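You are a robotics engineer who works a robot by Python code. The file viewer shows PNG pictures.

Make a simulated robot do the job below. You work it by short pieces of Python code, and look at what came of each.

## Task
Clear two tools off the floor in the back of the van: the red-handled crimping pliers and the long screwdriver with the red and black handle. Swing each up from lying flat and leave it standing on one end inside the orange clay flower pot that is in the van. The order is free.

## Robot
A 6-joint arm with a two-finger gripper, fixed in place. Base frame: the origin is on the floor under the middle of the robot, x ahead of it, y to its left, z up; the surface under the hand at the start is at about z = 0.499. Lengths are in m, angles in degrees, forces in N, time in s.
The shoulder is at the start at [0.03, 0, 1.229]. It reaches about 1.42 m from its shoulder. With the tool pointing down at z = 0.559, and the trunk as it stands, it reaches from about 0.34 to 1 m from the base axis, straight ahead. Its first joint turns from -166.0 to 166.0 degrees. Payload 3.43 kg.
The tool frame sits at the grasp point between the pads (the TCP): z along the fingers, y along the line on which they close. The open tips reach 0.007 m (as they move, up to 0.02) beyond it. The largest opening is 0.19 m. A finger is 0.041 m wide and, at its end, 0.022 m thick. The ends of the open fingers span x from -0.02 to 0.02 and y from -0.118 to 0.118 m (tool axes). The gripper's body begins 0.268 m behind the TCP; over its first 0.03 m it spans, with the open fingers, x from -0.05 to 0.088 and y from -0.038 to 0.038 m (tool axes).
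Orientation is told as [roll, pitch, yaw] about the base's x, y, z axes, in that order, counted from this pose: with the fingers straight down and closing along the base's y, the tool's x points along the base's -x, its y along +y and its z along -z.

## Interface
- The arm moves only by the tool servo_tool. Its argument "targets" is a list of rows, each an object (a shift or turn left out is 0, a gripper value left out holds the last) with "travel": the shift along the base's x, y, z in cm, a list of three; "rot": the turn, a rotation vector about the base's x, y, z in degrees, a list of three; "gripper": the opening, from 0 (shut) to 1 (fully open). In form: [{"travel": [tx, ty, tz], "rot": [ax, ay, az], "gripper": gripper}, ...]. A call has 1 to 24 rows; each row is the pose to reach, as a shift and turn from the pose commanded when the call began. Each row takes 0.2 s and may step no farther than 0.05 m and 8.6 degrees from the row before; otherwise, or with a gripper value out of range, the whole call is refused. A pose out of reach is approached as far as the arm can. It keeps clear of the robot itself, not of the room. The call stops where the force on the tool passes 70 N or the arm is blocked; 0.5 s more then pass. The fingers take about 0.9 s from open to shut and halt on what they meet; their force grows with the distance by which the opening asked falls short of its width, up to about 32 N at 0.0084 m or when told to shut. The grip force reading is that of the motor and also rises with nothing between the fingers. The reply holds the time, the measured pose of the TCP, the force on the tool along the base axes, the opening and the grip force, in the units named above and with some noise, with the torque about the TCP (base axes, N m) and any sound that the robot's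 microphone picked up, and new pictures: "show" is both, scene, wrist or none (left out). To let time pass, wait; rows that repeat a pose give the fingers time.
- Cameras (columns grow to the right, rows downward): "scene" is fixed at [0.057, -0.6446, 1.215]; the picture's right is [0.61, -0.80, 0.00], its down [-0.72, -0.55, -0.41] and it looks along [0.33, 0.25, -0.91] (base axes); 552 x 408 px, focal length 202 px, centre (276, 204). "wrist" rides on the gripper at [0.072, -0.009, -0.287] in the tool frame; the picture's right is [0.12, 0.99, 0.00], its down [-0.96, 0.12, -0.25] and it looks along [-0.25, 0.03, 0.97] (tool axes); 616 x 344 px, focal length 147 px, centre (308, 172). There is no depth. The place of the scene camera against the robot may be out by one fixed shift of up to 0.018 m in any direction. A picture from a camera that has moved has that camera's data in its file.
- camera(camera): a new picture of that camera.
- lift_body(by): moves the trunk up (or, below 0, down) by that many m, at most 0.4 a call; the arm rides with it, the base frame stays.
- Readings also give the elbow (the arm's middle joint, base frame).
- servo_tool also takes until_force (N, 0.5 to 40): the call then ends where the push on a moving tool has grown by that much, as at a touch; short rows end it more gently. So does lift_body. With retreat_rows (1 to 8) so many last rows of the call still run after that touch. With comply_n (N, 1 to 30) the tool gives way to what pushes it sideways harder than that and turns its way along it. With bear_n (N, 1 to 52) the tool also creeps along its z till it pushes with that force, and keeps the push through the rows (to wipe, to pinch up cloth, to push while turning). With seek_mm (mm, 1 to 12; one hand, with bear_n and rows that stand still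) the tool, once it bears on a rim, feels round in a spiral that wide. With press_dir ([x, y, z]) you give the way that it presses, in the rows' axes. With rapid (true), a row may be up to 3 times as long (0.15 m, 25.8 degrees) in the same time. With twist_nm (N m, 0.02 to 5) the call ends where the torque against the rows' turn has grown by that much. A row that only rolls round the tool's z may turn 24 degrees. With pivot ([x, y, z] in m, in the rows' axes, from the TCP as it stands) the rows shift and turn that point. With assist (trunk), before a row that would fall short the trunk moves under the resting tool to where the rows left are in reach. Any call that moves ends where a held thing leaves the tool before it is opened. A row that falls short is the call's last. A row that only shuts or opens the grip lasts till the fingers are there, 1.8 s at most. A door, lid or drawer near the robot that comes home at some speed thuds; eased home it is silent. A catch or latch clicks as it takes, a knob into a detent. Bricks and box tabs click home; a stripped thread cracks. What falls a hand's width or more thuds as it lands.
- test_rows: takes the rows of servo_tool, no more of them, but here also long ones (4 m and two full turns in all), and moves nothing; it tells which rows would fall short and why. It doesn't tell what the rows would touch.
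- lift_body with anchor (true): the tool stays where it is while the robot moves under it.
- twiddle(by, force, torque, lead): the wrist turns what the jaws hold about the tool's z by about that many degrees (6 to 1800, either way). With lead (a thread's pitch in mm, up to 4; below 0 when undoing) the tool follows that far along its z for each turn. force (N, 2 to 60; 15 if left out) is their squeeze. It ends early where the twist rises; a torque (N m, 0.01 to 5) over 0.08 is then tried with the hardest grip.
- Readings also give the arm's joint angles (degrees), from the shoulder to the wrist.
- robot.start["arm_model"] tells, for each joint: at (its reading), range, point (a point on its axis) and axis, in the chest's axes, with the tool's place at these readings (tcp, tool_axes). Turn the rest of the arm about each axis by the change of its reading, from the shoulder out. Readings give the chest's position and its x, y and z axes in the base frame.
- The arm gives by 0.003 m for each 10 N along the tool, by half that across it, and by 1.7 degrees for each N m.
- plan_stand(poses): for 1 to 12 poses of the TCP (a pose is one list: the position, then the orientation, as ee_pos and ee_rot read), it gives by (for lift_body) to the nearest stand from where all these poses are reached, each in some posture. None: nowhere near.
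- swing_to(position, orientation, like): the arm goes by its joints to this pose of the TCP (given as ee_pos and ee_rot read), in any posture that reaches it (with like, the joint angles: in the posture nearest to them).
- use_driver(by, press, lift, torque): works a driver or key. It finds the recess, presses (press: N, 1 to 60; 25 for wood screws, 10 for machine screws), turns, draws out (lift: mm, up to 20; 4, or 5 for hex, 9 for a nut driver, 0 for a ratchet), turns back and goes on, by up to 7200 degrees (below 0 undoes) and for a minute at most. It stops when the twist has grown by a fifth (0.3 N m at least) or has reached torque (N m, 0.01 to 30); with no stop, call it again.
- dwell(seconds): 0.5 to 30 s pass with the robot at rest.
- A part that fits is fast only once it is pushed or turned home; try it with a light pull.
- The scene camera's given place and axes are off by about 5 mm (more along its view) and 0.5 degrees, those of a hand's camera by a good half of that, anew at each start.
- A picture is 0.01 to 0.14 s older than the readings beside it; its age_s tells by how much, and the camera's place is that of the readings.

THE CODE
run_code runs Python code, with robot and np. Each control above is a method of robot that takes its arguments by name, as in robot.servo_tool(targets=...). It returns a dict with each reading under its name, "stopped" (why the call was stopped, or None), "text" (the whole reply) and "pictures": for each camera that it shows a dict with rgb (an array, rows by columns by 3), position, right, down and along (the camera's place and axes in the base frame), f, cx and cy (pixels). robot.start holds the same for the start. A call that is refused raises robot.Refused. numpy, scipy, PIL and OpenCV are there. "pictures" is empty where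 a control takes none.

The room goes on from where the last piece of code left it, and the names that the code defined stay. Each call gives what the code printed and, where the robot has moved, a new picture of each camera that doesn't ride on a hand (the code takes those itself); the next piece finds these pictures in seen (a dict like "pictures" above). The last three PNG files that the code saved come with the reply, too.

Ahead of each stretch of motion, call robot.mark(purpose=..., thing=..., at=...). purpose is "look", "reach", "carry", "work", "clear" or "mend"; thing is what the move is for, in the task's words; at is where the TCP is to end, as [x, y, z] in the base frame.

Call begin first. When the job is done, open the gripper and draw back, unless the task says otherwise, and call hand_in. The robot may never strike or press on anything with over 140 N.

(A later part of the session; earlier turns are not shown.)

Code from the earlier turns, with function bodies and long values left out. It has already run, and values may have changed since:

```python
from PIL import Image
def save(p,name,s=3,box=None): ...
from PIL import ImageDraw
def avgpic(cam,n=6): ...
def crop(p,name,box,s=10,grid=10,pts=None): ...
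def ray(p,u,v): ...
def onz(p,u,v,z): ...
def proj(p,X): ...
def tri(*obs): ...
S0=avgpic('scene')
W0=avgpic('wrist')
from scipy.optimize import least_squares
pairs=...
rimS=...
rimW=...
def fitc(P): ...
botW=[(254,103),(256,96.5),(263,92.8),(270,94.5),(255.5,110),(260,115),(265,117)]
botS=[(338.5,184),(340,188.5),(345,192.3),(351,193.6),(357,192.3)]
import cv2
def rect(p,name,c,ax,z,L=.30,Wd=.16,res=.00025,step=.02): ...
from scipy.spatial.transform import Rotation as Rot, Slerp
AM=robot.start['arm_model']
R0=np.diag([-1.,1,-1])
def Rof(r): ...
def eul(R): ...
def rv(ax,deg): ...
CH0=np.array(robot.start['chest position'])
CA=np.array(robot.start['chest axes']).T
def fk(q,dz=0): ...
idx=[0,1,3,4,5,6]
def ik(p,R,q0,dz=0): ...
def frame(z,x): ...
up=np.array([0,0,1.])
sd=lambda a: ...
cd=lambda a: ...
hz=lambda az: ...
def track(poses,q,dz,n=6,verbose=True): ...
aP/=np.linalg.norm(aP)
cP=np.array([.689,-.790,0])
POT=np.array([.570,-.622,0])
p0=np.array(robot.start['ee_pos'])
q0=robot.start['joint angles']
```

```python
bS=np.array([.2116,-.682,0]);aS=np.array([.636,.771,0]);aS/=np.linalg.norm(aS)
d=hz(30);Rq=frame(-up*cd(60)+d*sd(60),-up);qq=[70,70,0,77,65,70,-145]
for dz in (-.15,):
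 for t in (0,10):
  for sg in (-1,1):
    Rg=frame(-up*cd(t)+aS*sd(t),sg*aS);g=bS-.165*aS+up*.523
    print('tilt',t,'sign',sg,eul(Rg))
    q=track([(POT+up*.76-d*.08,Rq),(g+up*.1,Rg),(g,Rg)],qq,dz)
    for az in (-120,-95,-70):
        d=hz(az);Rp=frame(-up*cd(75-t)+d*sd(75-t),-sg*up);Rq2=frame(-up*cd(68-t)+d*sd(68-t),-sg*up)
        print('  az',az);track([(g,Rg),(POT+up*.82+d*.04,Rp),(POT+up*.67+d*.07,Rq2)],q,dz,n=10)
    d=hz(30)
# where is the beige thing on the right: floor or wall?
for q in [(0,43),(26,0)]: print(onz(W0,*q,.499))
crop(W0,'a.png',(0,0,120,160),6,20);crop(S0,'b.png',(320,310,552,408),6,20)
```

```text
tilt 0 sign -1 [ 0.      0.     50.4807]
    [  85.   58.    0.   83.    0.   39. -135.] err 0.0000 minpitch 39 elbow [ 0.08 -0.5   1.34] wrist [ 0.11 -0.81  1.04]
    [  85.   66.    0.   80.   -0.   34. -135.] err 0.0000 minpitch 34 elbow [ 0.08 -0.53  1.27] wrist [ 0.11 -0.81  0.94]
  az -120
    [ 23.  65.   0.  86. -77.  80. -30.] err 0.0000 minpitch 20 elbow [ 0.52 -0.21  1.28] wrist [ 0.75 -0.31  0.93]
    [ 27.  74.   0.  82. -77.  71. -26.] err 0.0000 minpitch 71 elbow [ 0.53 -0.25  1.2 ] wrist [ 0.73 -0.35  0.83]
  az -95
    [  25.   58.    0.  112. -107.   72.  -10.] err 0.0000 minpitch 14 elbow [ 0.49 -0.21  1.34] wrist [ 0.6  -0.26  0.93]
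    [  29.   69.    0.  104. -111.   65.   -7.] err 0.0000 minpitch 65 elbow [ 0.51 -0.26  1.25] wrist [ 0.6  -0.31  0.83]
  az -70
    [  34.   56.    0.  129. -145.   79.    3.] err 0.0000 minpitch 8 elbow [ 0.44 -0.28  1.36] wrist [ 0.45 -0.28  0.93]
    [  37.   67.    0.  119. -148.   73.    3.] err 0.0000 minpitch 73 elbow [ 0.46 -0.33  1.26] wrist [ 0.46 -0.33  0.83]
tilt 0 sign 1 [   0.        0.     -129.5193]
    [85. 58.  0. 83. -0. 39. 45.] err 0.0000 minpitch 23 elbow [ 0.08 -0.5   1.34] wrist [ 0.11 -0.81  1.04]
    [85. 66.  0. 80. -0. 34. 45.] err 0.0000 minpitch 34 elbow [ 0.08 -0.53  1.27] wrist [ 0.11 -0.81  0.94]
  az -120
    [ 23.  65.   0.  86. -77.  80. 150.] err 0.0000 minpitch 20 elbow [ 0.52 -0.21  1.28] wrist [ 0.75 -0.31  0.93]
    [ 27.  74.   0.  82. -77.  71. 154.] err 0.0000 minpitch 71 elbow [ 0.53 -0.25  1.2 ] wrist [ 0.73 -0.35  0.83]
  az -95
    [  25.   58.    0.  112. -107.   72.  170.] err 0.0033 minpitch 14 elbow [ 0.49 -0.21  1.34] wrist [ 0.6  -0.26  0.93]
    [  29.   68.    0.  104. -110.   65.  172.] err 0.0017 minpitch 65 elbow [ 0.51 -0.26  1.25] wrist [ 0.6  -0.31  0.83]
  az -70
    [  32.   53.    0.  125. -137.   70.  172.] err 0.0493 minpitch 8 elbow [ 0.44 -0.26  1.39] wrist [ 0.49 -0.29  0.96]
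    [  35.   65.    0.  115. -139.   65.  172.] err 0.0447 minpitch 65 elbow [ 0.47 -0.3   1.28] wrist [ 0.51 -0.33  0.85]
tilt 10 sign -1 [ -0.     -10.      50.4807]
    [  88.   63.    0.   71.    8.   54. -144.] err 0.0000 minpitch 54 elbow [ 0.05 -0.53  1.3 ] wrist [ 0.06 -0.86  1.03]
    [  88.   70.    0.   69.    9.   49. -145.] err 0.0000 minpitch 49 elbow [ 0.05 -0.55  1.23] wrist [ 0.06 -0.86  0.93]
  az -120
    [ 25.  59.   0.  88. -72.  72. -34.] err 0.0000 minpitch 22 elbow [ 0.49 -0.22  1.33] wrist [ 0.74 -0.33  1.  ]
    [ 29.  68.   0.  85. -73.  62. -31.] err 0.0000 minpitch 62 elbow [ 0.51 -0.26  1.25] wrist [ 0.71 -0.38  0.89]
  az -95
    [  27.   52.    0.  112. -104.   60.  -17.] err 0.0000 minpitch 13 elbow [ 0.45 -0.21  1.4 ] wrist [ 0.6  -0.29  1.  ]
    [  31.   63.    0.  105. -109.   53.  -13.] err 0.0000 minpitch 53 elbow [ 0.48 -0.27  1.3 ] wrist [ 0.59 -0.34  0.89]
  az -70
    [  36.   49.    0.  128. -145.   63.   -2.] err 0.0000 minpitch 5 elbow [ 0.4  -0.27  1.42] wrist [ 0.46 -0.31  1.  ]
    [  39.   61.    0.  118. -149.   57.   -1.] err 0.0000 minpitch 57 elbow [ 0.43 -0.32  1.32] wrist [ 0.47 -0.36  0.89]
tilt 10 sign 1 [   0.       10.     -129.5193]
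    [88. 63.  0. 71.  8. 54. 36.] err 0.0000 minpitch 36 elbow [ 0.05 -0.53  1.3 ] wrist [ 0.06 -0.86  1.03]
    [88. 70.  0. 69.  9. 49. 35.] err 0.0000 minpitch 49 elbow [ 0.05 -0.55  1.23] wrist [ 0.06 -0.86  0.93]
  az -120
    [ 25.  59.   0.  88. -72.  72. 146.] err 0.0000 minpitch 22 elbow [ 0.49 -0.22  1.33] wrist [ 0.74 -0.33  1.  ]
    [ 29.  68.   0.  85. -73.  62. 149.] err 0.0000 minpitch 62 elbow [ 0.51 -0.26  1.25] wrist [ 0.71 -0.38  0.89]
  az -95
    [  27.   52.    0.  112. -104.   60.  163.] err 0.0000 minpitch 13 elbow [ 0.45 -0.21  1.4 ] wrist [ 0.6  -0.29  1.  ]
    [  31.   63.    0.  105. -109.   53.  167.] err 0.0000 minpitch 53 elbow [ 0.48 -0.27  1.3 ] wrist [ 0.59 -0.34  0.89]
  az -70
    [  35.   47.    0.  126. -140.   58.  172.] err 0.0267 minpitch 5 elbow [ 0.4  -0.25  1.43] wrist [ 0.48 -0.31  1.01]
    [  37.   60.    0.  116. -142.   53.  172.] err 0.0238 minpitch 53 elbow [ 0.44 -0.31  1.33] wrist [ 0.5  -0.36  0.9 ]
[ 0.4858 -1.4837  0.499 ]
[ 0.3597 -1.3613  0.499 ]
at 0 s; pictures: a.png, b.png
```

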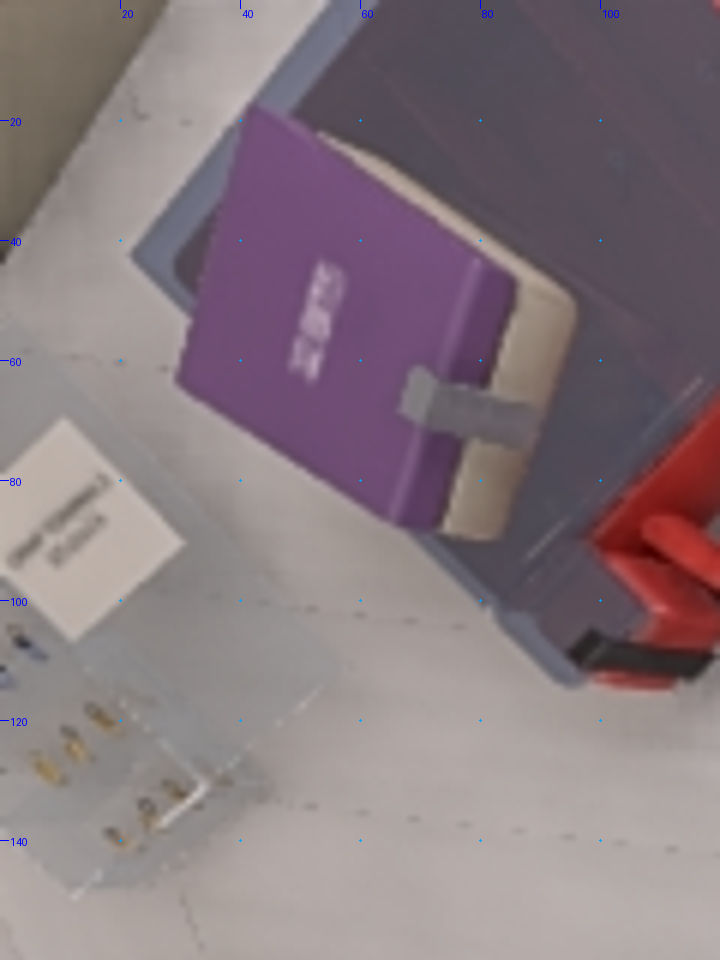

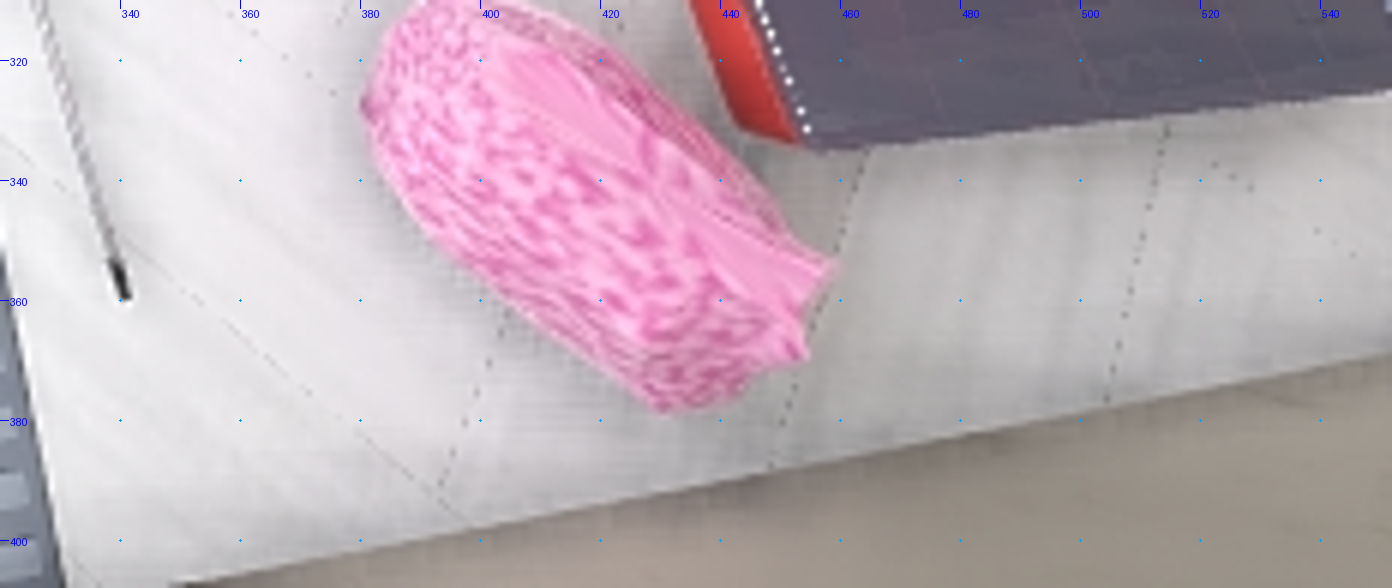

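```python
from scipy.interpolate import PchipInterpolator
from scipy.spatial.transform import RotationSpline
cmd={'p':np.array([.7218,-.4498,.775]),'R':R0.copy(),'g':1.0}
def mkrows(way,g=None,step=.035,rstep=6.5,nmin=2,gspan=(0,1)):
    P=np.array([cmd['p']]+[w[0] for w in way]);Rs=Rot.from_matrix([cmd['R']]+[w[1] for w in way])
    seg=[max(np.linalg.norm(P[i+1]-P[i])/step,np.degrees((Rs[i+1]*Rs[i].inv()).magnitude())/rstep,1e-3) for i in range(len(way))]
    T=np.r_[0,np.cumsum(seg)];fp=PchipInterpolator(T,P);fr=PchipInterpolator(T,(Rs*Rs[0].inv()).as_rotvec(degrees=True))
    n=max(nmin,int(np.ceil(T[-1]+1)))
    while True:
        w=np.ones(n)
        if n>2: w[0]=w[-1]=.5
        ts=np.r_[0,np.cumsum(w)/w.sum()*T[-1]];pp=fp(ts);rr=fr(ts);RR=Rot.from_rotvec(rr,degrees=True)
        if np.linalg.norm(np.diff(pp,axis=0),axis=1).max()<.049 and np.degrees((RR[1:]*RR[:-1].inv()).magnitude()).max()<8.4: break
        n+=1
    rows=[]
    for i in range(1,n+1):
        r={'travel':[float(x) for x in (pp[i]-P[0])*100],'rot':[float(x) for x in rr[i]]}
        if g is not None: r['gripper']=float(cmd['g']+(g-cmd['g'])*np.clip((i/n-gspan[0])/(gspan[1]-gspan[0]),0,1))
        rows.append(r)
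    return rows
def rowposes(rows): return [(cmd['p']+np.array(r['travel'])/100,Rot.from_rotvec(r['rot'],degrees=True).as_matrix()@cmd['R']) for r in rows]
def go(way,g=None,step=.035,rstep=6.5,nmin=2,gspan=(0,1),**kw):
    global last
    rows=mkrows(way,g,step,rstep,nmin,gspan)
    last=robot.servo_tool(targets=rows,**kw)
    if last['stopped'] or np.linalg.norm(np.array(last['ee_pos'])-way[-1][0])>.004: cmd['p']=np.array(last['ee_pos']);cmd['R']=Rof(last['ee_rot'])
    else: cmd['p']=np.array(way[-1][0]);cmd['R']=way[-1][1]
    if g is not None: cmd['g']=g
    print(len(rows),'rows\n',last['text']);return last
RgP=frame(-up*cd(10)+aP*sd(10),aP);gP=cP-.055*aP+up*.523
way=[(gP+up*.20,RgP)]
print(robot.test_rows(targets=mkrows(way,.6))['text'])
robot.mark(purpose='reach',thing='red-handled crimping pliers',at=gP.tolist())
go(way,.6)
W1=avgpic('wrist');save(W1,'a.png',3);rect(W1,'b.png',cP,aP,.507)
```

```text
every row is in reach
12 rows
 time_s: 3.6
ee_pos: [0.7114, -0.7403, 0.7232]
ee_rot: [0.1, 9.8, 66.8]
contact_force: [1.8, -0.1, -0.1]
moment: [0.02, 0.01, 0.0]
gripper_width: 0.1143
finger_force: 0.1
joint angles: [43.7, 80.9, 0.0, 33.8, -10.4, 62.4, -105.9]
elbow: [0.4426, -0.3919, 1.278]
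joints allow a turn about the tool's z of: [270.0, -60.0]
trunk travel left (down, up): [-0.206, 0.234]
chest position: [0.0012, 0.0011, 1.2277]
chest axes: [[1.0, 0.0, -0.0009], [0.0, 1.0, 0.0001], [0.0009, -0.0001, 1.0]]
at 4 s; pictures: scene, a.png, b.png
```

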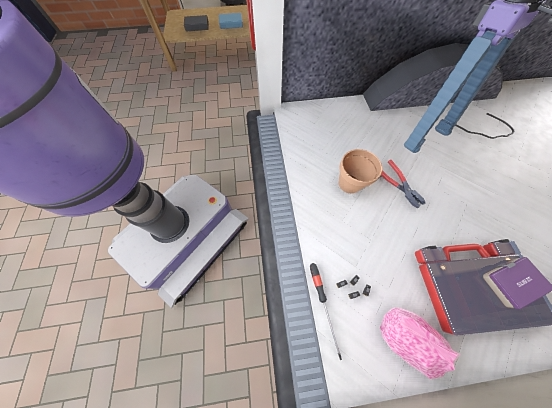

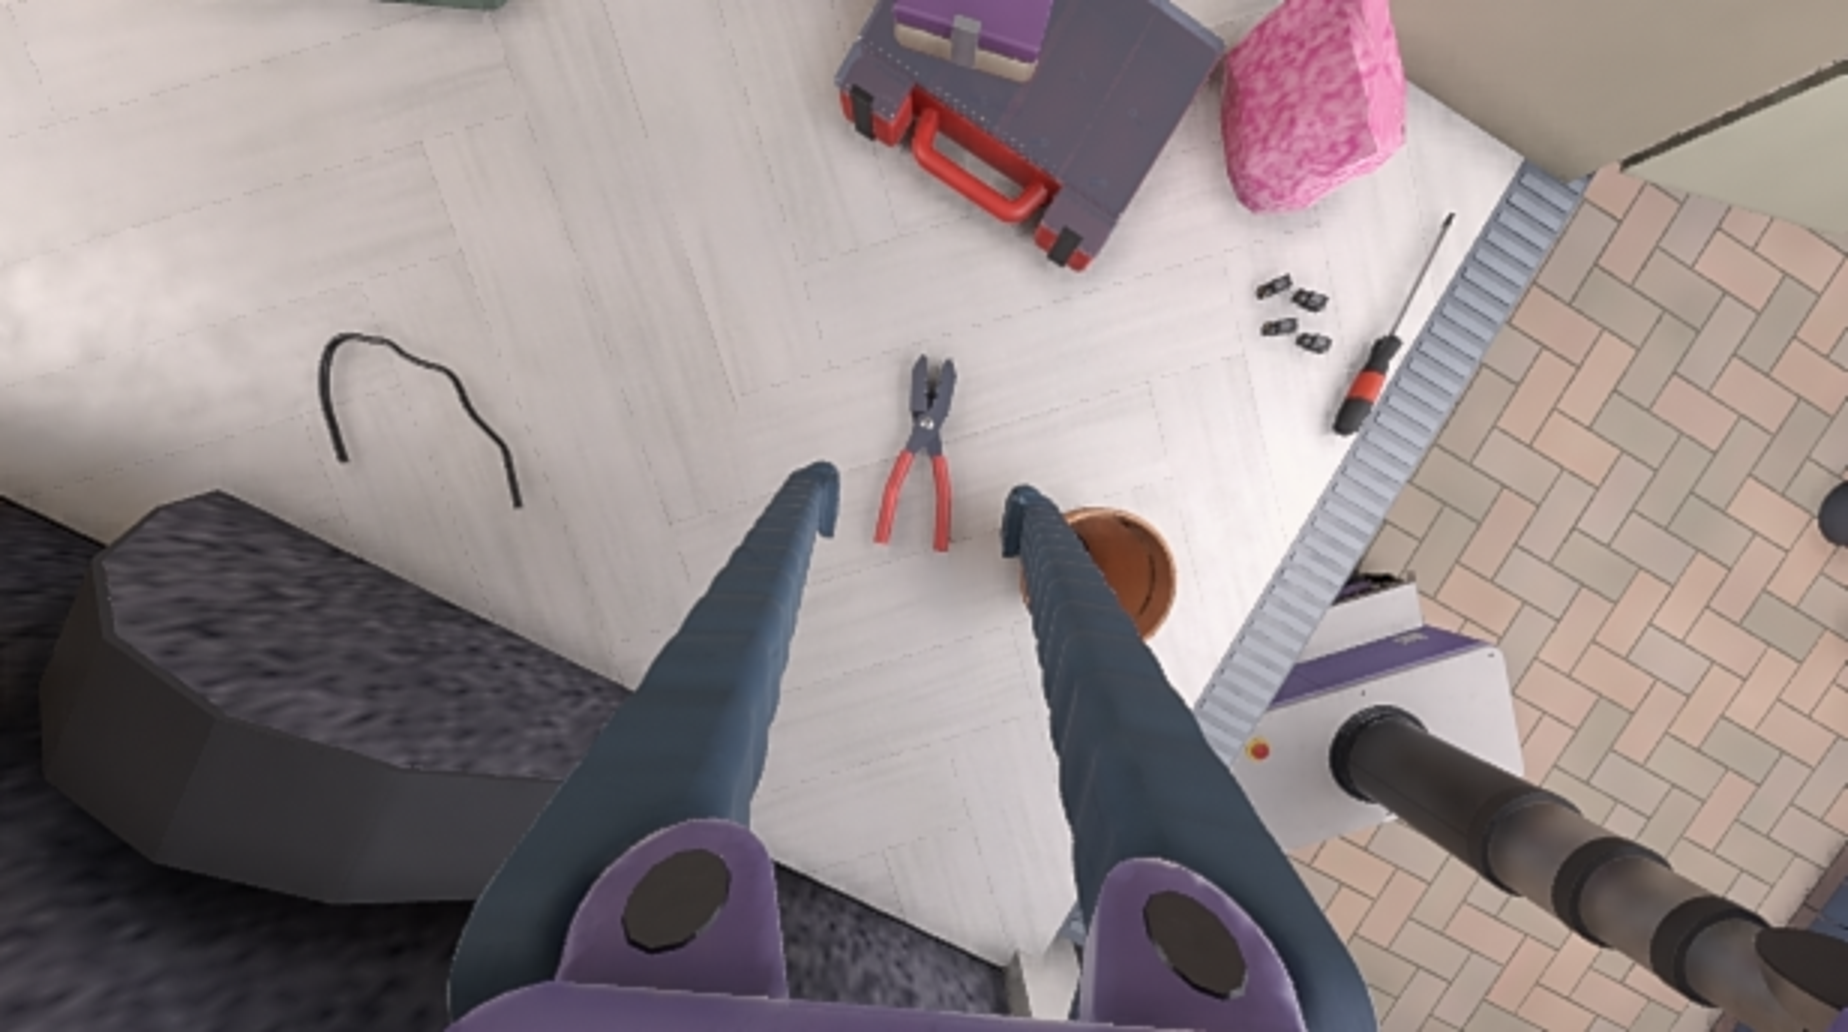

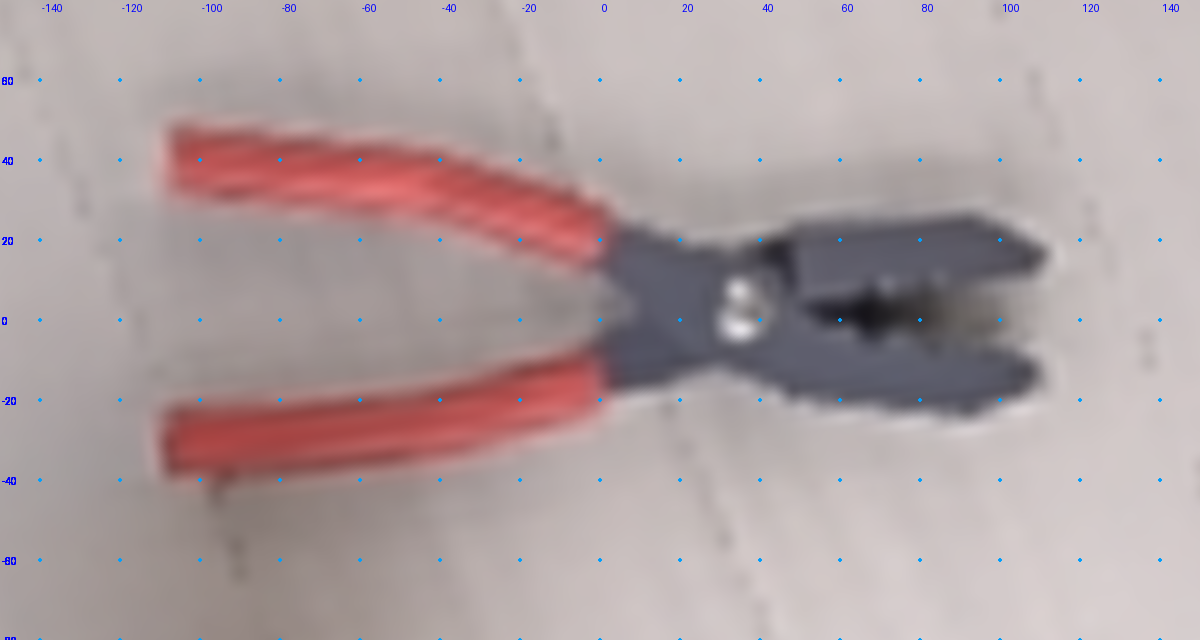

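```python
last=robot.lift_body(by=-.155);print(last['text'])
cmd['p']=cmd['p']+[0,0,-.155]
W2=avgpic('wrist');S2=avgpic('scene');save(W2,'a.png',3);rect(W2,'b.png',cP,aP,.507);crop(S2,'c.png',(330,110,450,220),10)
```

```text
time_s: 6.4
ee_pos: [0.7103, -0.74, 0.5706]
ee_rot: [0.1, 9.8, 66.8]
contact_force: [0.2, -0.2, 1.4]
moment: [0.05, 0.07, 0.0]
gripper_width: 0.1143
finger_force: 0.0
joint angles: [43.7, 80.8, 0.0, 34.0, -10.4, 62.2, -105.8]
elbow: [0.4445, -0.3919, 1.119]
trunk travel left (down, up): [-0.051, 0.389]
chest position: [0.001, 0.0008, 1.0741]
chest axes: [[1.0, 0.0, -0.0009], [0.0, 1.0, 0.0], [0.0009, 0.0, 1.0]]
at 6 s; pictures: scene, a.png, b.png, c.png
```

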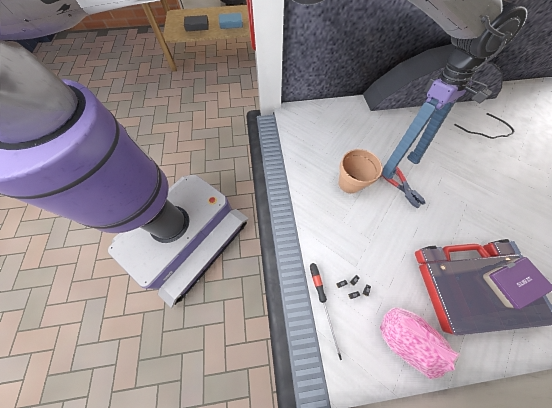

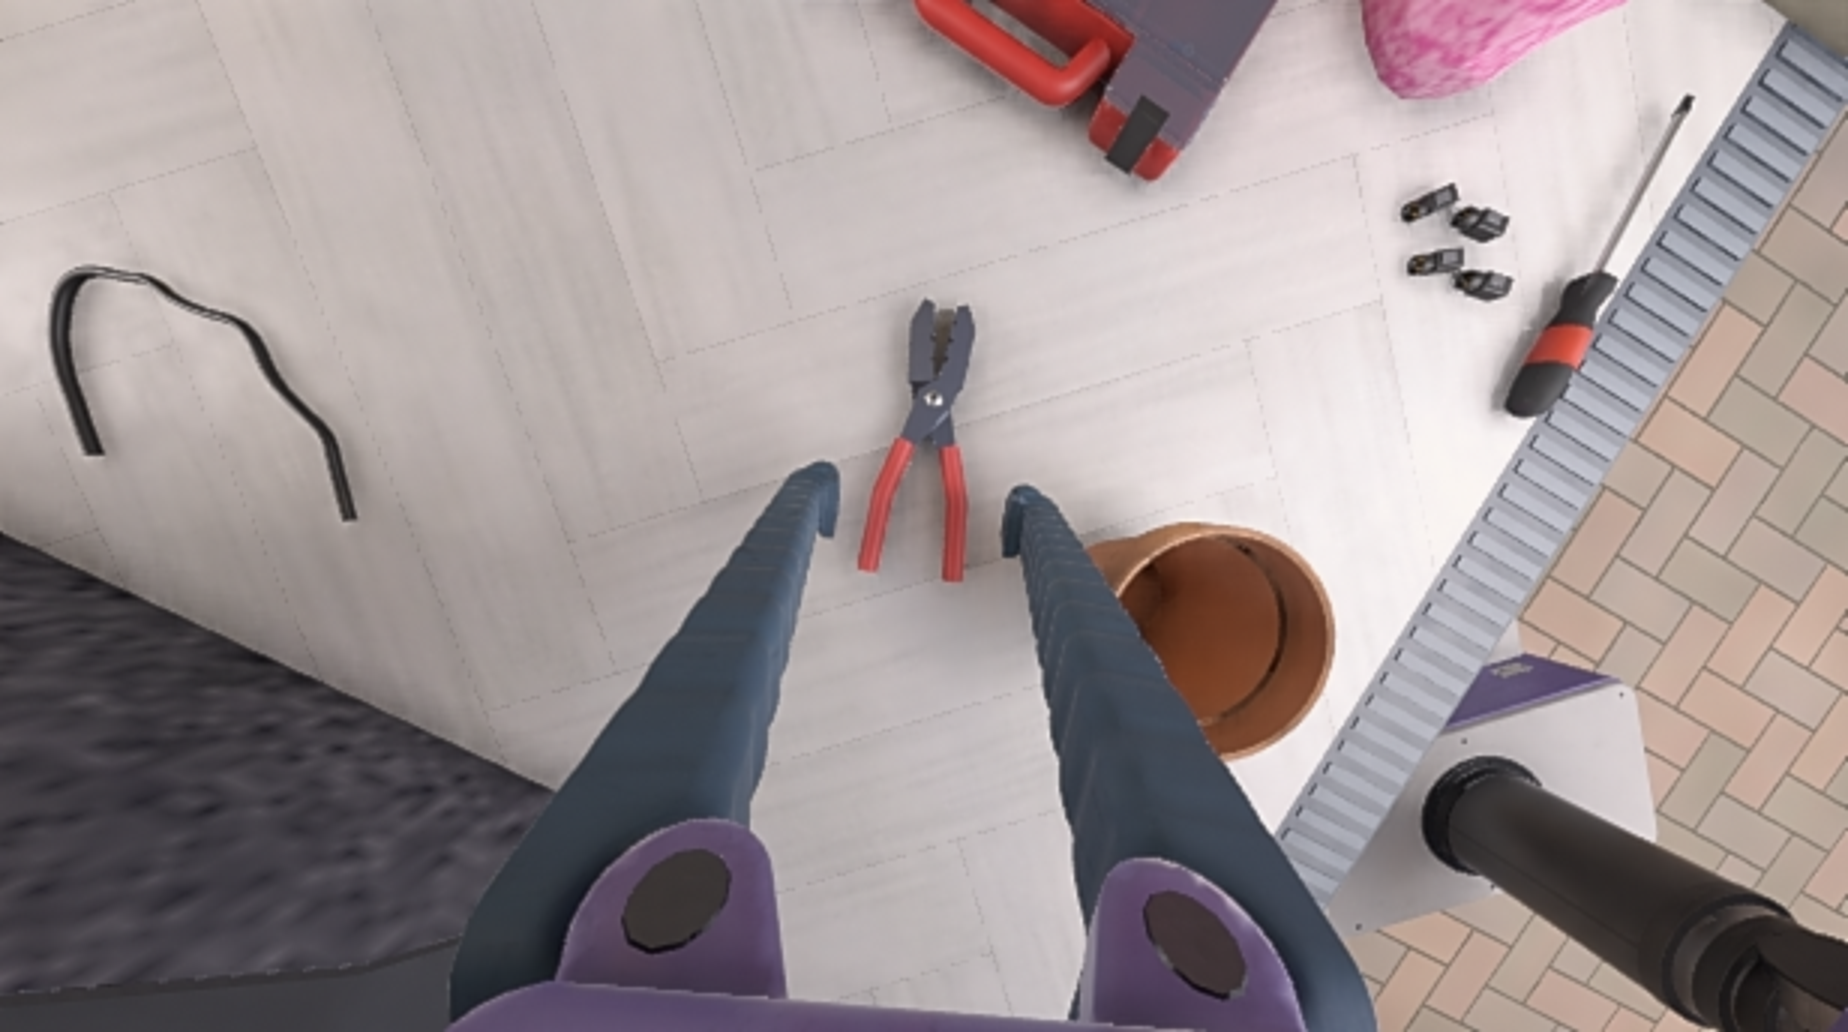

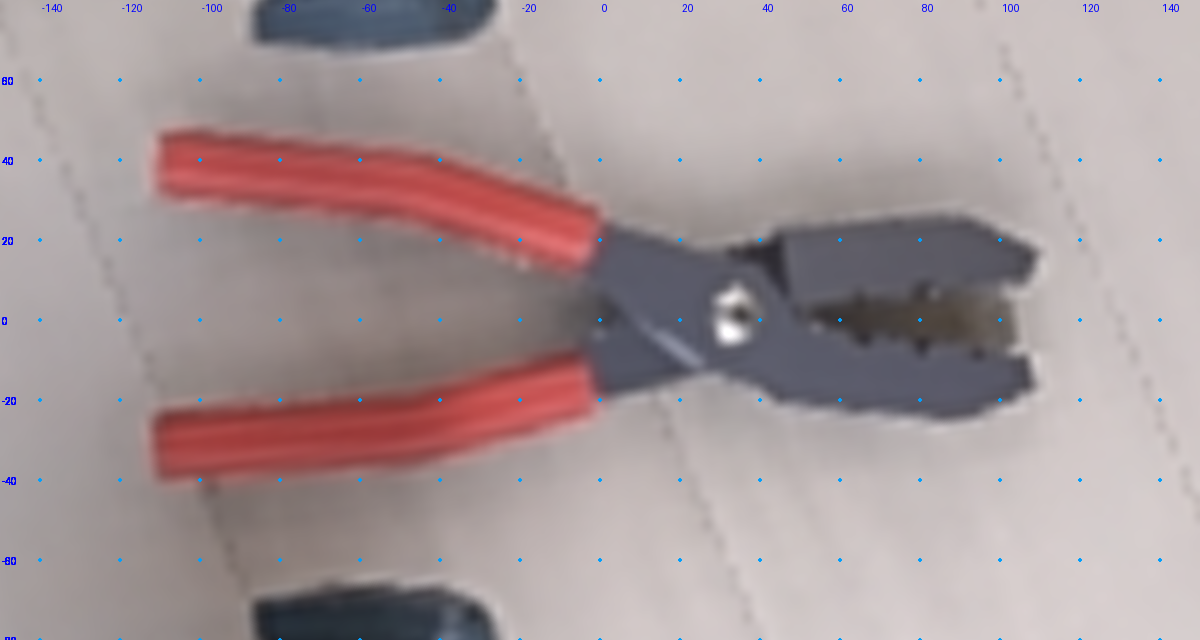

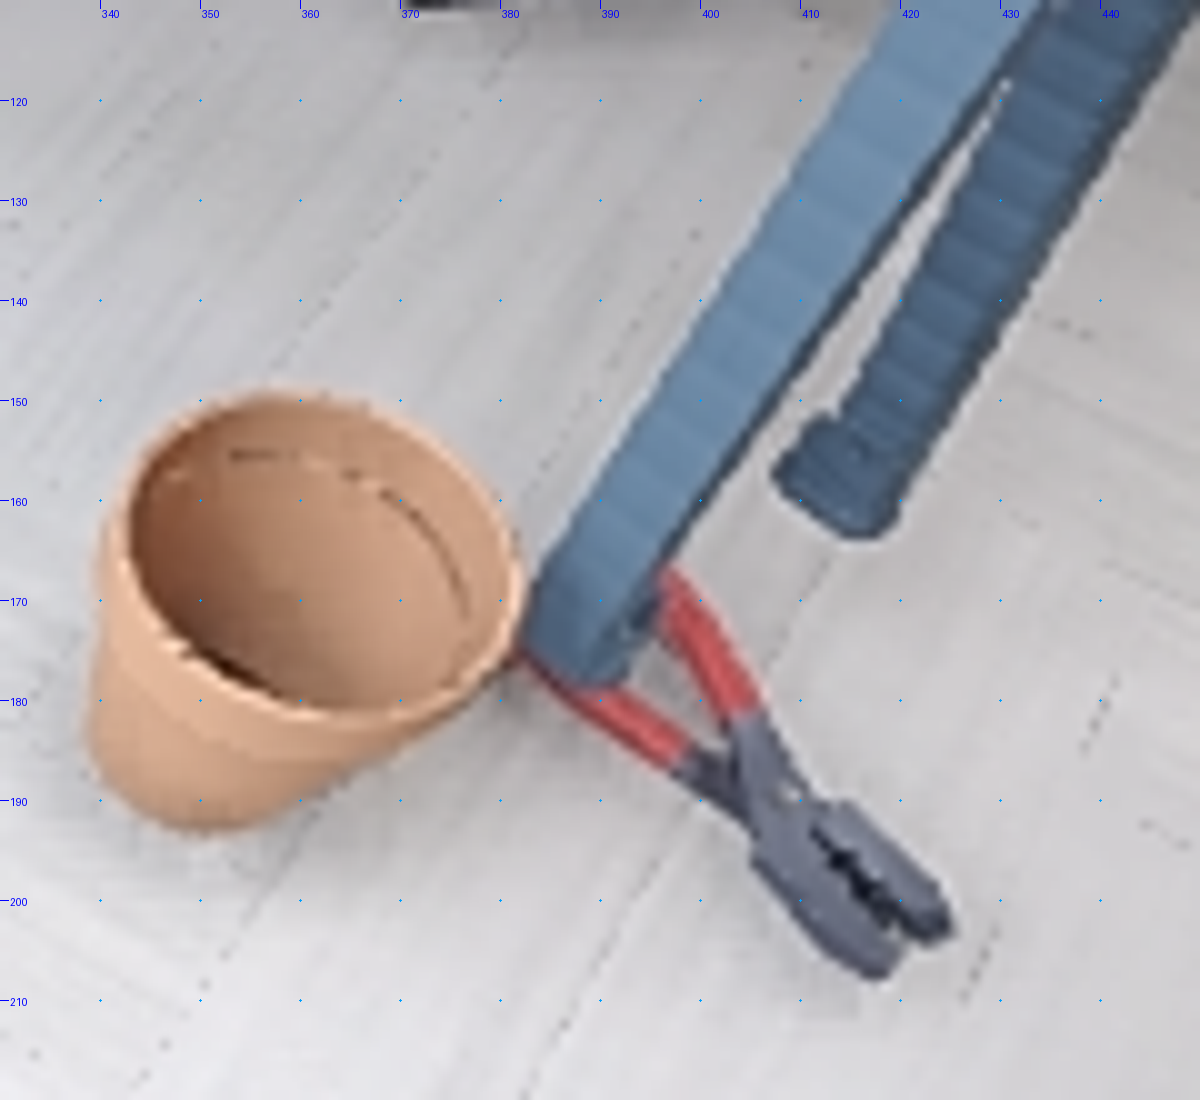

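```python
tP=np.cross(up,aP)
gP=cP-.048*aP+.002*tP+up*.513
RgP2=rv(up,-.7)@RgP
robot.mark(purpose='reach',thing='red-handled crimping pliers',at=(gP+up*.008).tolist())
rows=mkrows([(gP+up*.022,RgP2),(gP,RgP2)],.53,step=.012,gspan=(0,.5))
r=dict(rows[-1]);r['travel']=list(np.array(r['travel'])+[0,0,.35]);rows.append(r)
last=robot.servo_tool(targets=rows,until_force=4,retreat_rows=1);print(last['text'])
cmd['p']=np.array(last['ee_pos']);cmd['R']=RgP2;cmd['g']=.53
W3=avgpic('wrist');S3=avgpic('scene');rect(W3,'b.png',cP,aP,.507);crop(S3,'c.png',(330,110,450,220),10)
```

```text
time_s: 9.4
ee_pos: [0.7116, -0.7472, 0.5194]
ee_rot: [0.0, 10.1, 66.4]
contact_force: [-0.5, 0.1, 0.4]
moment: [-0.01, 0.02, -0.02]
gripper_width: 0.1008
finger_force: 0.0
joint angles: [43.9, 86.3, 0.0, 28.1, -10.7, 62.4, -105.5]
elbow: [0.441, -0.3992, 1.0659]
joints allow a turn about the tool's z of: [270.0, -60.0]
trunk travel left (down, up): [-0.052, 0.388]
chest position: [0.001, 0.0008, 1.074]
chest axes: [[1.0, 0.0, -0.001], [0.0, 1.0, 0.0001], [0.001, -0.0001, 1.0]]
stopped in row 7: the force on the tool changed by as much as was asked; the commanded pose now lies on the row's line, as far along as the tool got
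at 9 s; pictures: scene, b.png, c.png
```

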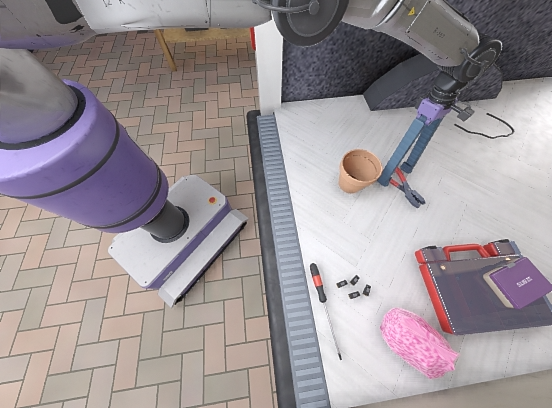

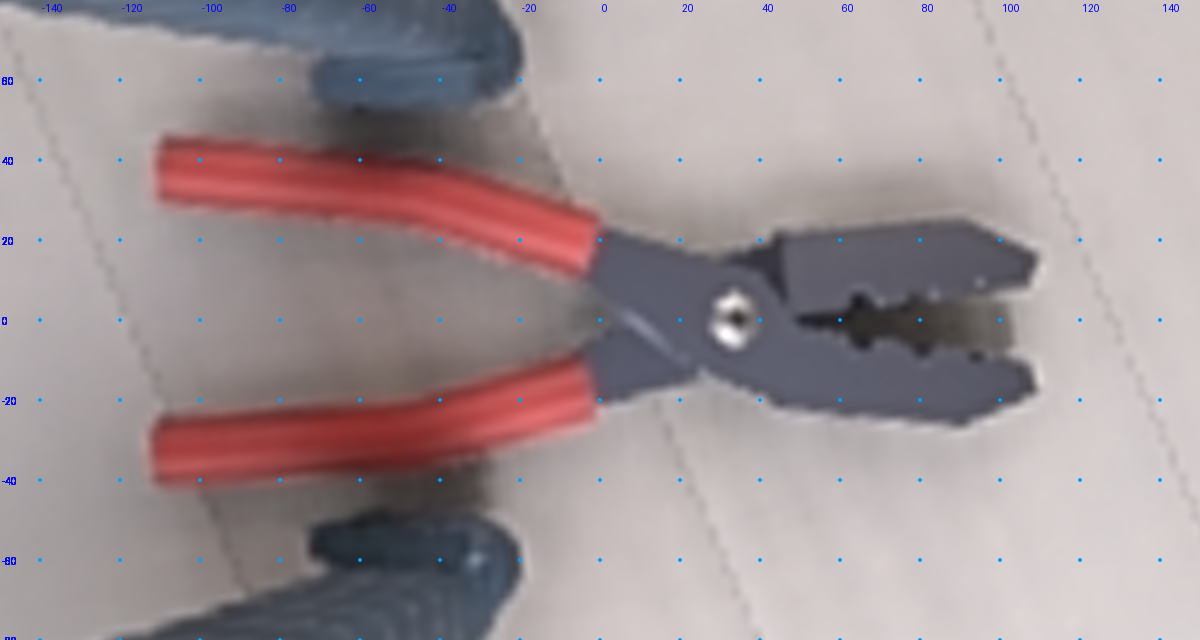

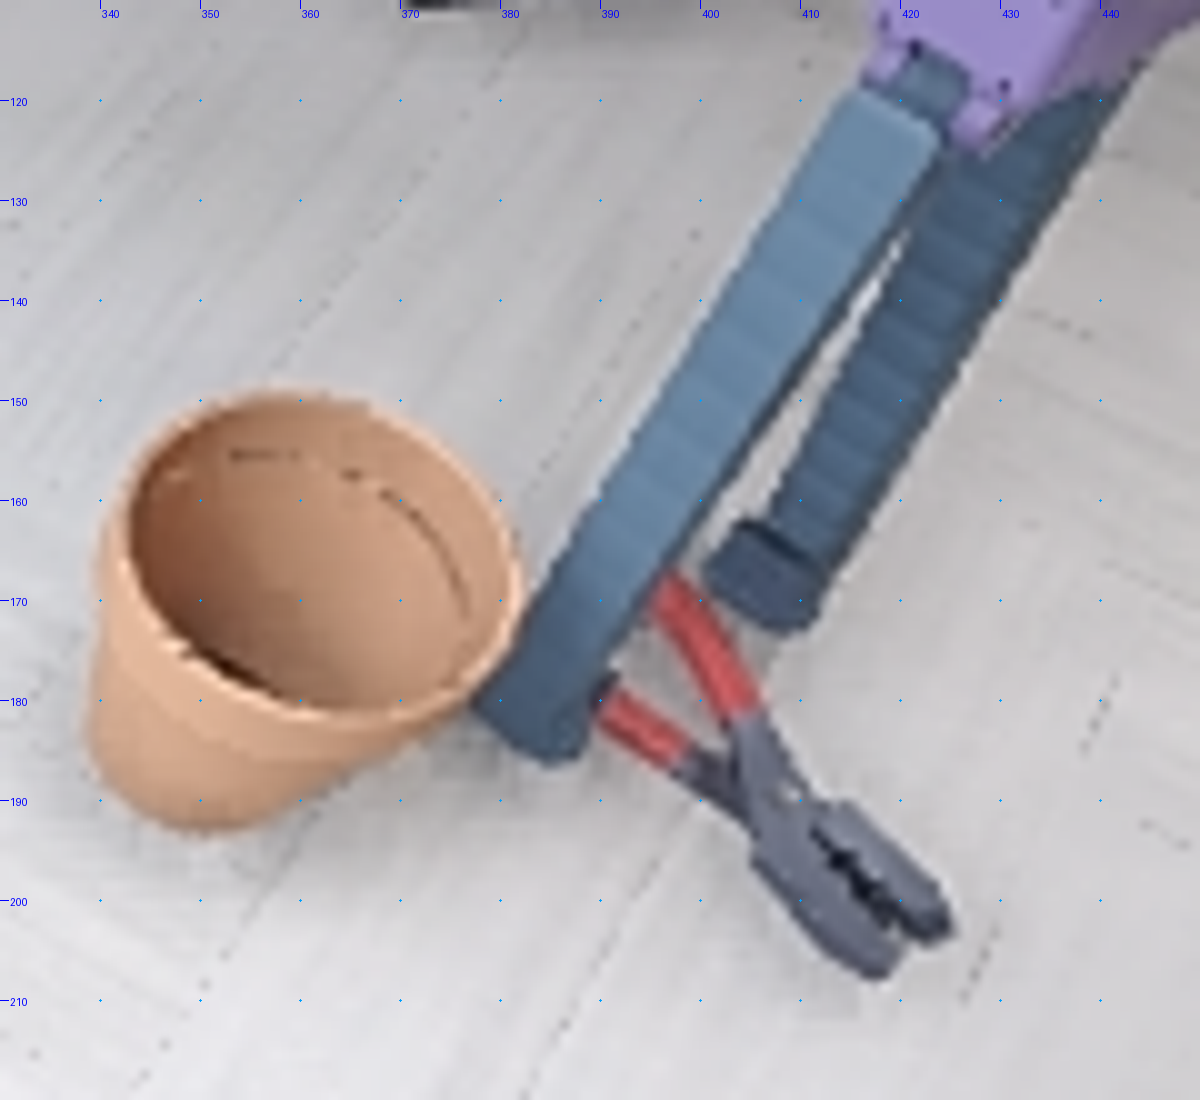

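```python
last=robot.servo_tool(targets=[{'gripper':.42},{'gripper':0.0},{'gripper':0.0}]);print(last['text']);cmd['g']=0
W3=avgpic('wrist');S3=avgpic('scene');rect(W3,'b.png',cP,aP,.507);crop(S3,'c.png',(330,110,450,220),10)
```

```text
time_s: 11.0
ee_pos: [0.7101, -0.7484, 0.5194]
ee_rot: [0.0, 9.7, 66.0]
contact_force: [2.5, -0.1, 4.2]
mean force: [-0.1, 0.43, 2.69]
moment: [0.04, 0.0, 0.02]
gripper_width: 0.0587
finger_force: 31.6
joint angles: [43.9, 86.6, 0.0, 27.2, -10.4, 63.1, -105.5]
elbow: [0.4406, -0.3995, 1.0637]
joints allow a turn about the tool's z of: [270.0, -60.0]
trunk travel left (down, up): [-0.052, 0.388]
chest position: [0.0009, 0.0009, 1.074]
chest axes: [[1.0, 0.0, -0.0008], [0.0, 1.0, 0.0], [0.0008, 0.0, 1.0]]
heard: thud
at 11 s; pictures: scene, b.png, c.png
```

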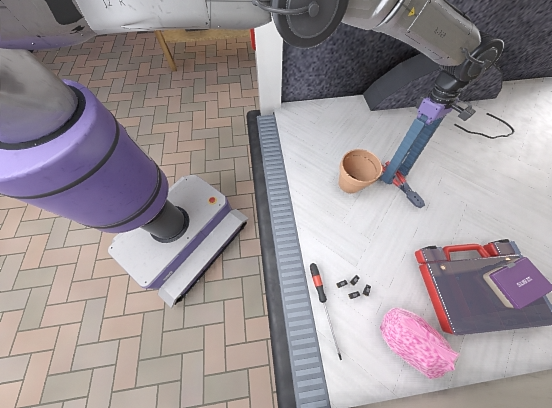

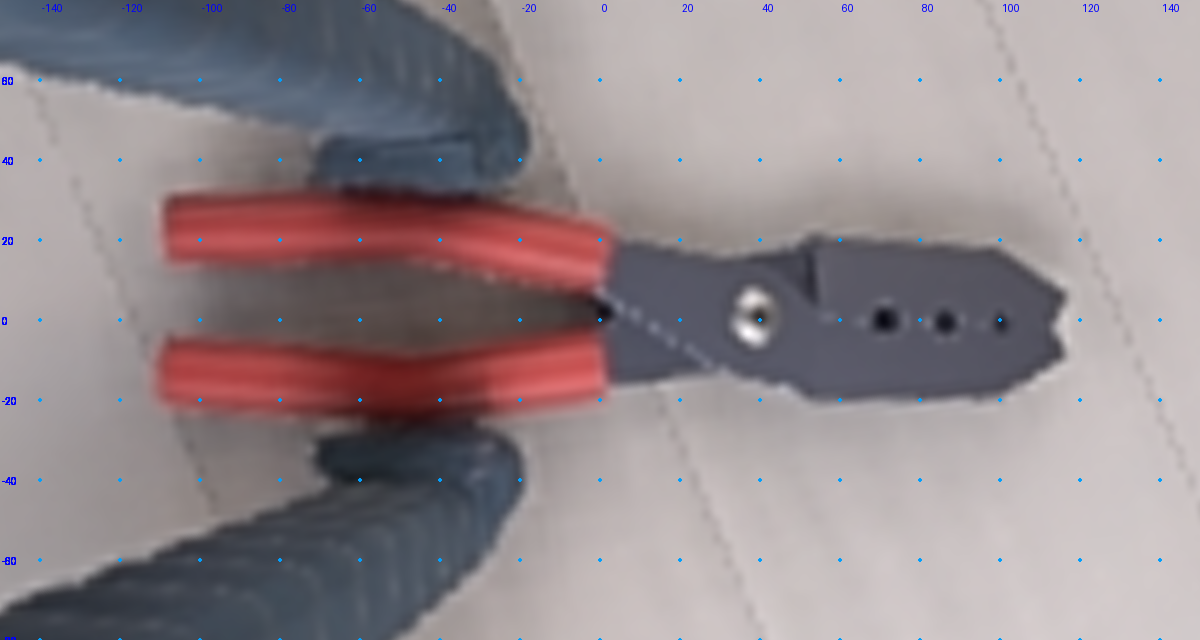

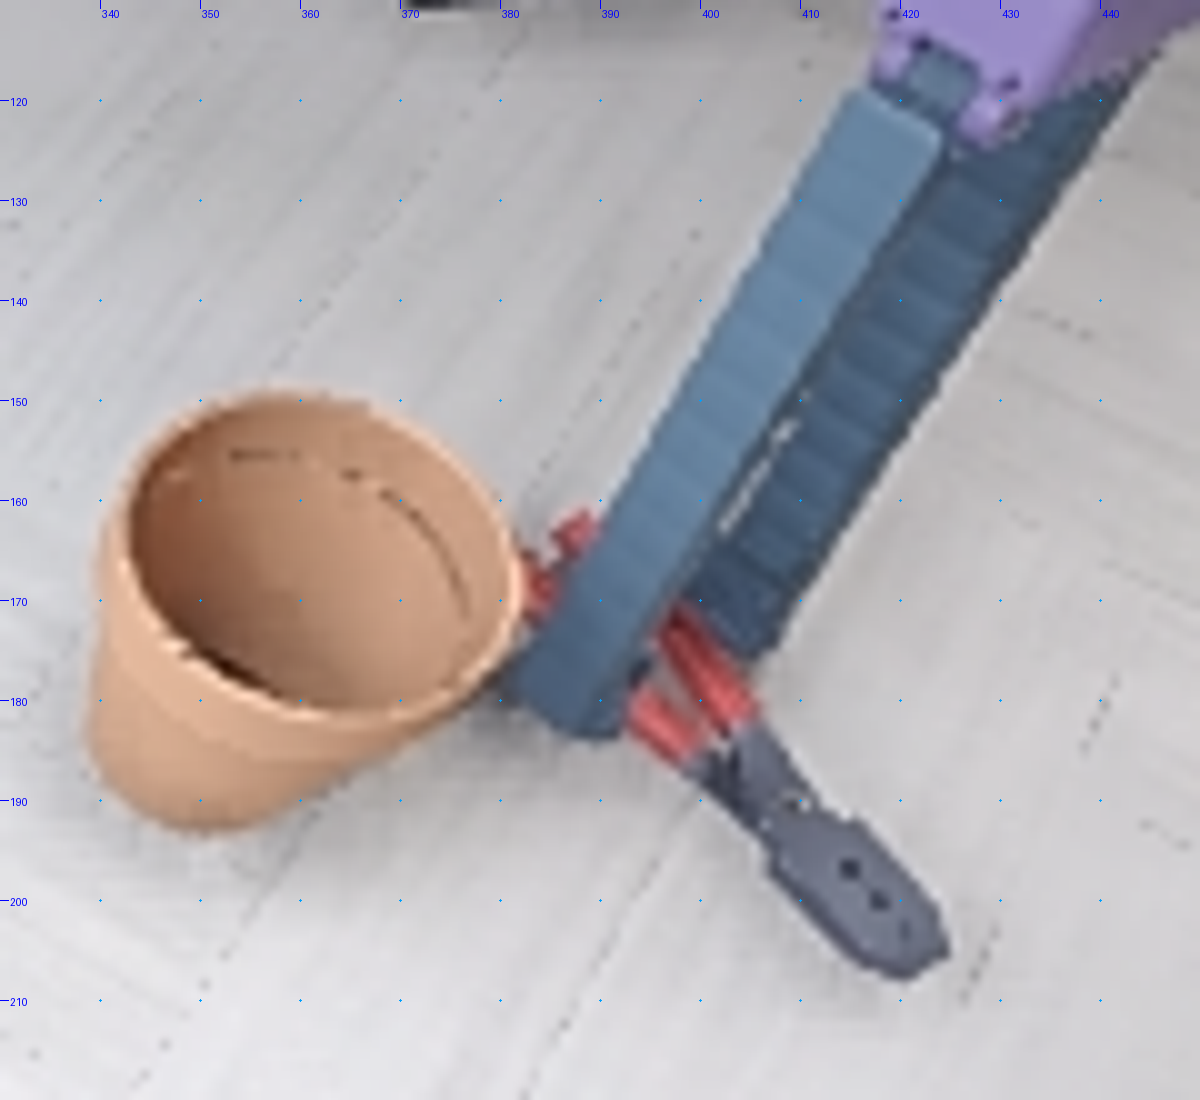

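```python
DZ=-.1537
azP=np.degrees(np.arctan2(-aP[1],-aP[0]))-.7
def RP(sw,az):  # sw: how far the pliers are swung up from flat
    d=hz(az);t=sw-10;return frame(-up*cd(t)+d*sd(t),-d*cd(t)-up*sd(t))
print(eul(RP(0,azP)),eul(cmd['R']))
pm=np.array(last['ee_pos'])
tipT=cmd['R'].T@(cP+.116*aP-.001*tP+up*.507-pm);endT=cmd['R'].T@(cP-.11*aP+.005*tP+up*.507-pm);print(tipT,endT)
def potclear(X):
    X=np.atleast_2d(X);r=np.linalg.norm(X[:,:2]-POT[:2],axis=1);A=np.array([.042,.499]);B=np.array([.069,.627])
    Q=np.c_[r,X[:,2]];s=np.clip((Q-A)@(B-A)/((B-A)@(B-A)),0,1);return np.linalg.norm(Q-(A+s[:,None]*(B-A)),axis=1).min()-.003
def fingers(w): return np.array([[x,sg*y,z] for x in(-.02,0,.02) for sg in(-1,1) for y in (w/2,w/2+.022) for z in np.arange(.02,-.27,-.01)])
wayP=[(np.array([.692,-.748,.575]),RP(8,azP-5)),(np.array([.625,-.735,.72]),RP(42,azP-28)),(np.array([.60,-.68,.815]),RP(66,azP-44)),(POT+hz(15)*.035+up*.82,RP(76,15))]
q=last['joint angles']
for p,R in rowposes(mkrows(wayP)):
    q,e=ik(p,R,q,DZ);print(p.round(3),np.round(q),'%.4f'%e,'tip',(p+R@tipT).round(3),'clr %.3f %.3f'%(potclear(p+np.linspace(tipT,endT,24)@R.T),potclear(p+fingers(.059)@R.T)))
robot.mark(purpose='carry',thing='red-handled crimping pliers',at=(POT+hz(15)*.055+up*.665).tolist())
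go(wayP[:1],step=.02)
W4=avgpic('wrist');S4=avgpic('scene');crop(W3,'a.png',(260,80,360,215),7);crop(W4,'b.png',(260,80,360,215),7);crop(S4,'c.png',(330,110,450,220),10,pts=proj(S4,cmd['p']+np.array([tipT,endT])@cmd['R'].T))
```

```text
[ 0.     10.     66.0412] [-0.     10.     66.0412]
[0.158  0.002  0.0404] [-0.0647 -0.0013  0.0012]
[ 0.706 -0.748  0.536] [  45.   87.    0.   24.   -8.   66. -107.] 0.0000 tip [ 0.635 -0.893  0.517] clr 0.124 0.055
[ 0.695 -0.748  0.568] [  47.   86.    0.   23.   -3.   71. -108.] 0.0000 tip [ 0.618 -0.888  0.536] clr 0.110 0.050
[ 0.684 -0.748  0.594] [  50.   84.    0.   22.    2.   74. -109.] 0.0000 tip [ 0.601 -0.881  0.549] clr 0.097 0.043
[ 0.673 -0.747  0.618] [  52.   83.    0.   23.    7.   76. -109.] 0.0000 tip [ 0.585 -0.871  0.56 ] clr 0.085 0.035
[ 0.661 -0.745  0.64 ] [  55.   81.    0.   25.   12.   78. -109.] 0.0000 tip [ 0.57  -0.86   0.568] clr 0.078 0.026
[ 0.651 -0.743  0.661] [  57.   79.    0.   28.   17.   78. -110.] 0.0000 tip [ 0.557 -0.846  0.576] clr 0.076 0.027
[ 0.64  -0.741  0.682] [  60.   77.    0.   32.   22.   78. -110.] 0.0000 tip [ 0.546 -0.831  0.584] clr 0.077 0.035
[ 0.631 -0.738  0.702] [  62.   74.    0.   37.   28.   77. -112.] 0.0000 tip [ 0.539 -0.816  0.593] clr 0.077 0.048
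[ 0.624 -0.734  0.723] [  65.   72.    0.   42.   33.   76. -113.] 0.0000 tip [ 0.535 -0.8    0.604] clr 0.078 0.066
[ 0.617 -0.728  0.748] [  67.   69.    0.   49.   39.   75. -116.] 0.0000 tip [ 0.533 -0.783  0.619] clr 0.076 0.090
[ 0.61  -0.718  0.773] [  69.   66.    0.   56.   45.   73. -119.] 0.0000 tip [ 0.533 -0.761  0.636] clr 0.068 0.115
[ 0.604 -0.705  0.796] [  71.   63.    0.   64.   51.   71. -123.] 0.0000 tip [ 0.537 -0.737  0.651] clr 0.054 0.138
[ 0.6   -0.689  0.812] [  72.   61.    0.   72.   58.   70. -129.] 0.0000 tip [ 0.544 -0.712  0.66 ] clr 0.038 0.155
[ 0.6   -0.668  0.817] [  73.   59.    0.   80.   66.   69. -136.] 0.0000 tip [ 0.555 -0.682  0.661] clr 0.032 0.160
[ 0.602 -0.633  0.82 ] [  74.   57.    0.   90.   75.   68. -145.] 0.0000 tip [ 0.569 -0.641  0.66 ] clr 0.057 0.163
[ 0.604 -0.613  0.82 ] [  74.   57.    0.   95.   79.   68. -150.] 0.0000 tip [ 0.577 -0.618  0.659] clr 0.066 0.164
4 rows
 time_s: 12.3
ee_pos: [0.6912, -0.7494, 0.5728]
ee_rot: [-0.2, 2.2, 61.2]
contact_force: [-0.8, 0.2, -1.0]
moment: [0.0, -0.06, 0.04]
gripper_width: 0.0003
finger_force: 30.4
joint angles: [47.8, 83.7, 0.0, 26.0, -2.1, 69.4, -108.2]
elbow: [0.4133, -0.4254, 1.0929]
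joints allow a turn about the tool's z of: [280.0, -60.0]
trunk travel left (down, up): [-0.052, 0.388]
chest position: [0.0009, 0.0007, 1.074]
chest axes: [[1.0, 0.0, -0.0008], [0.0, 1.0, 0.0001], [0.0008, -0.0001, 1.0]]
stopped in row 4: the held thing left the tool; the commanded pose is now the measured one
at 12 s; pictures: scene, a.png, b.png, c.png
```

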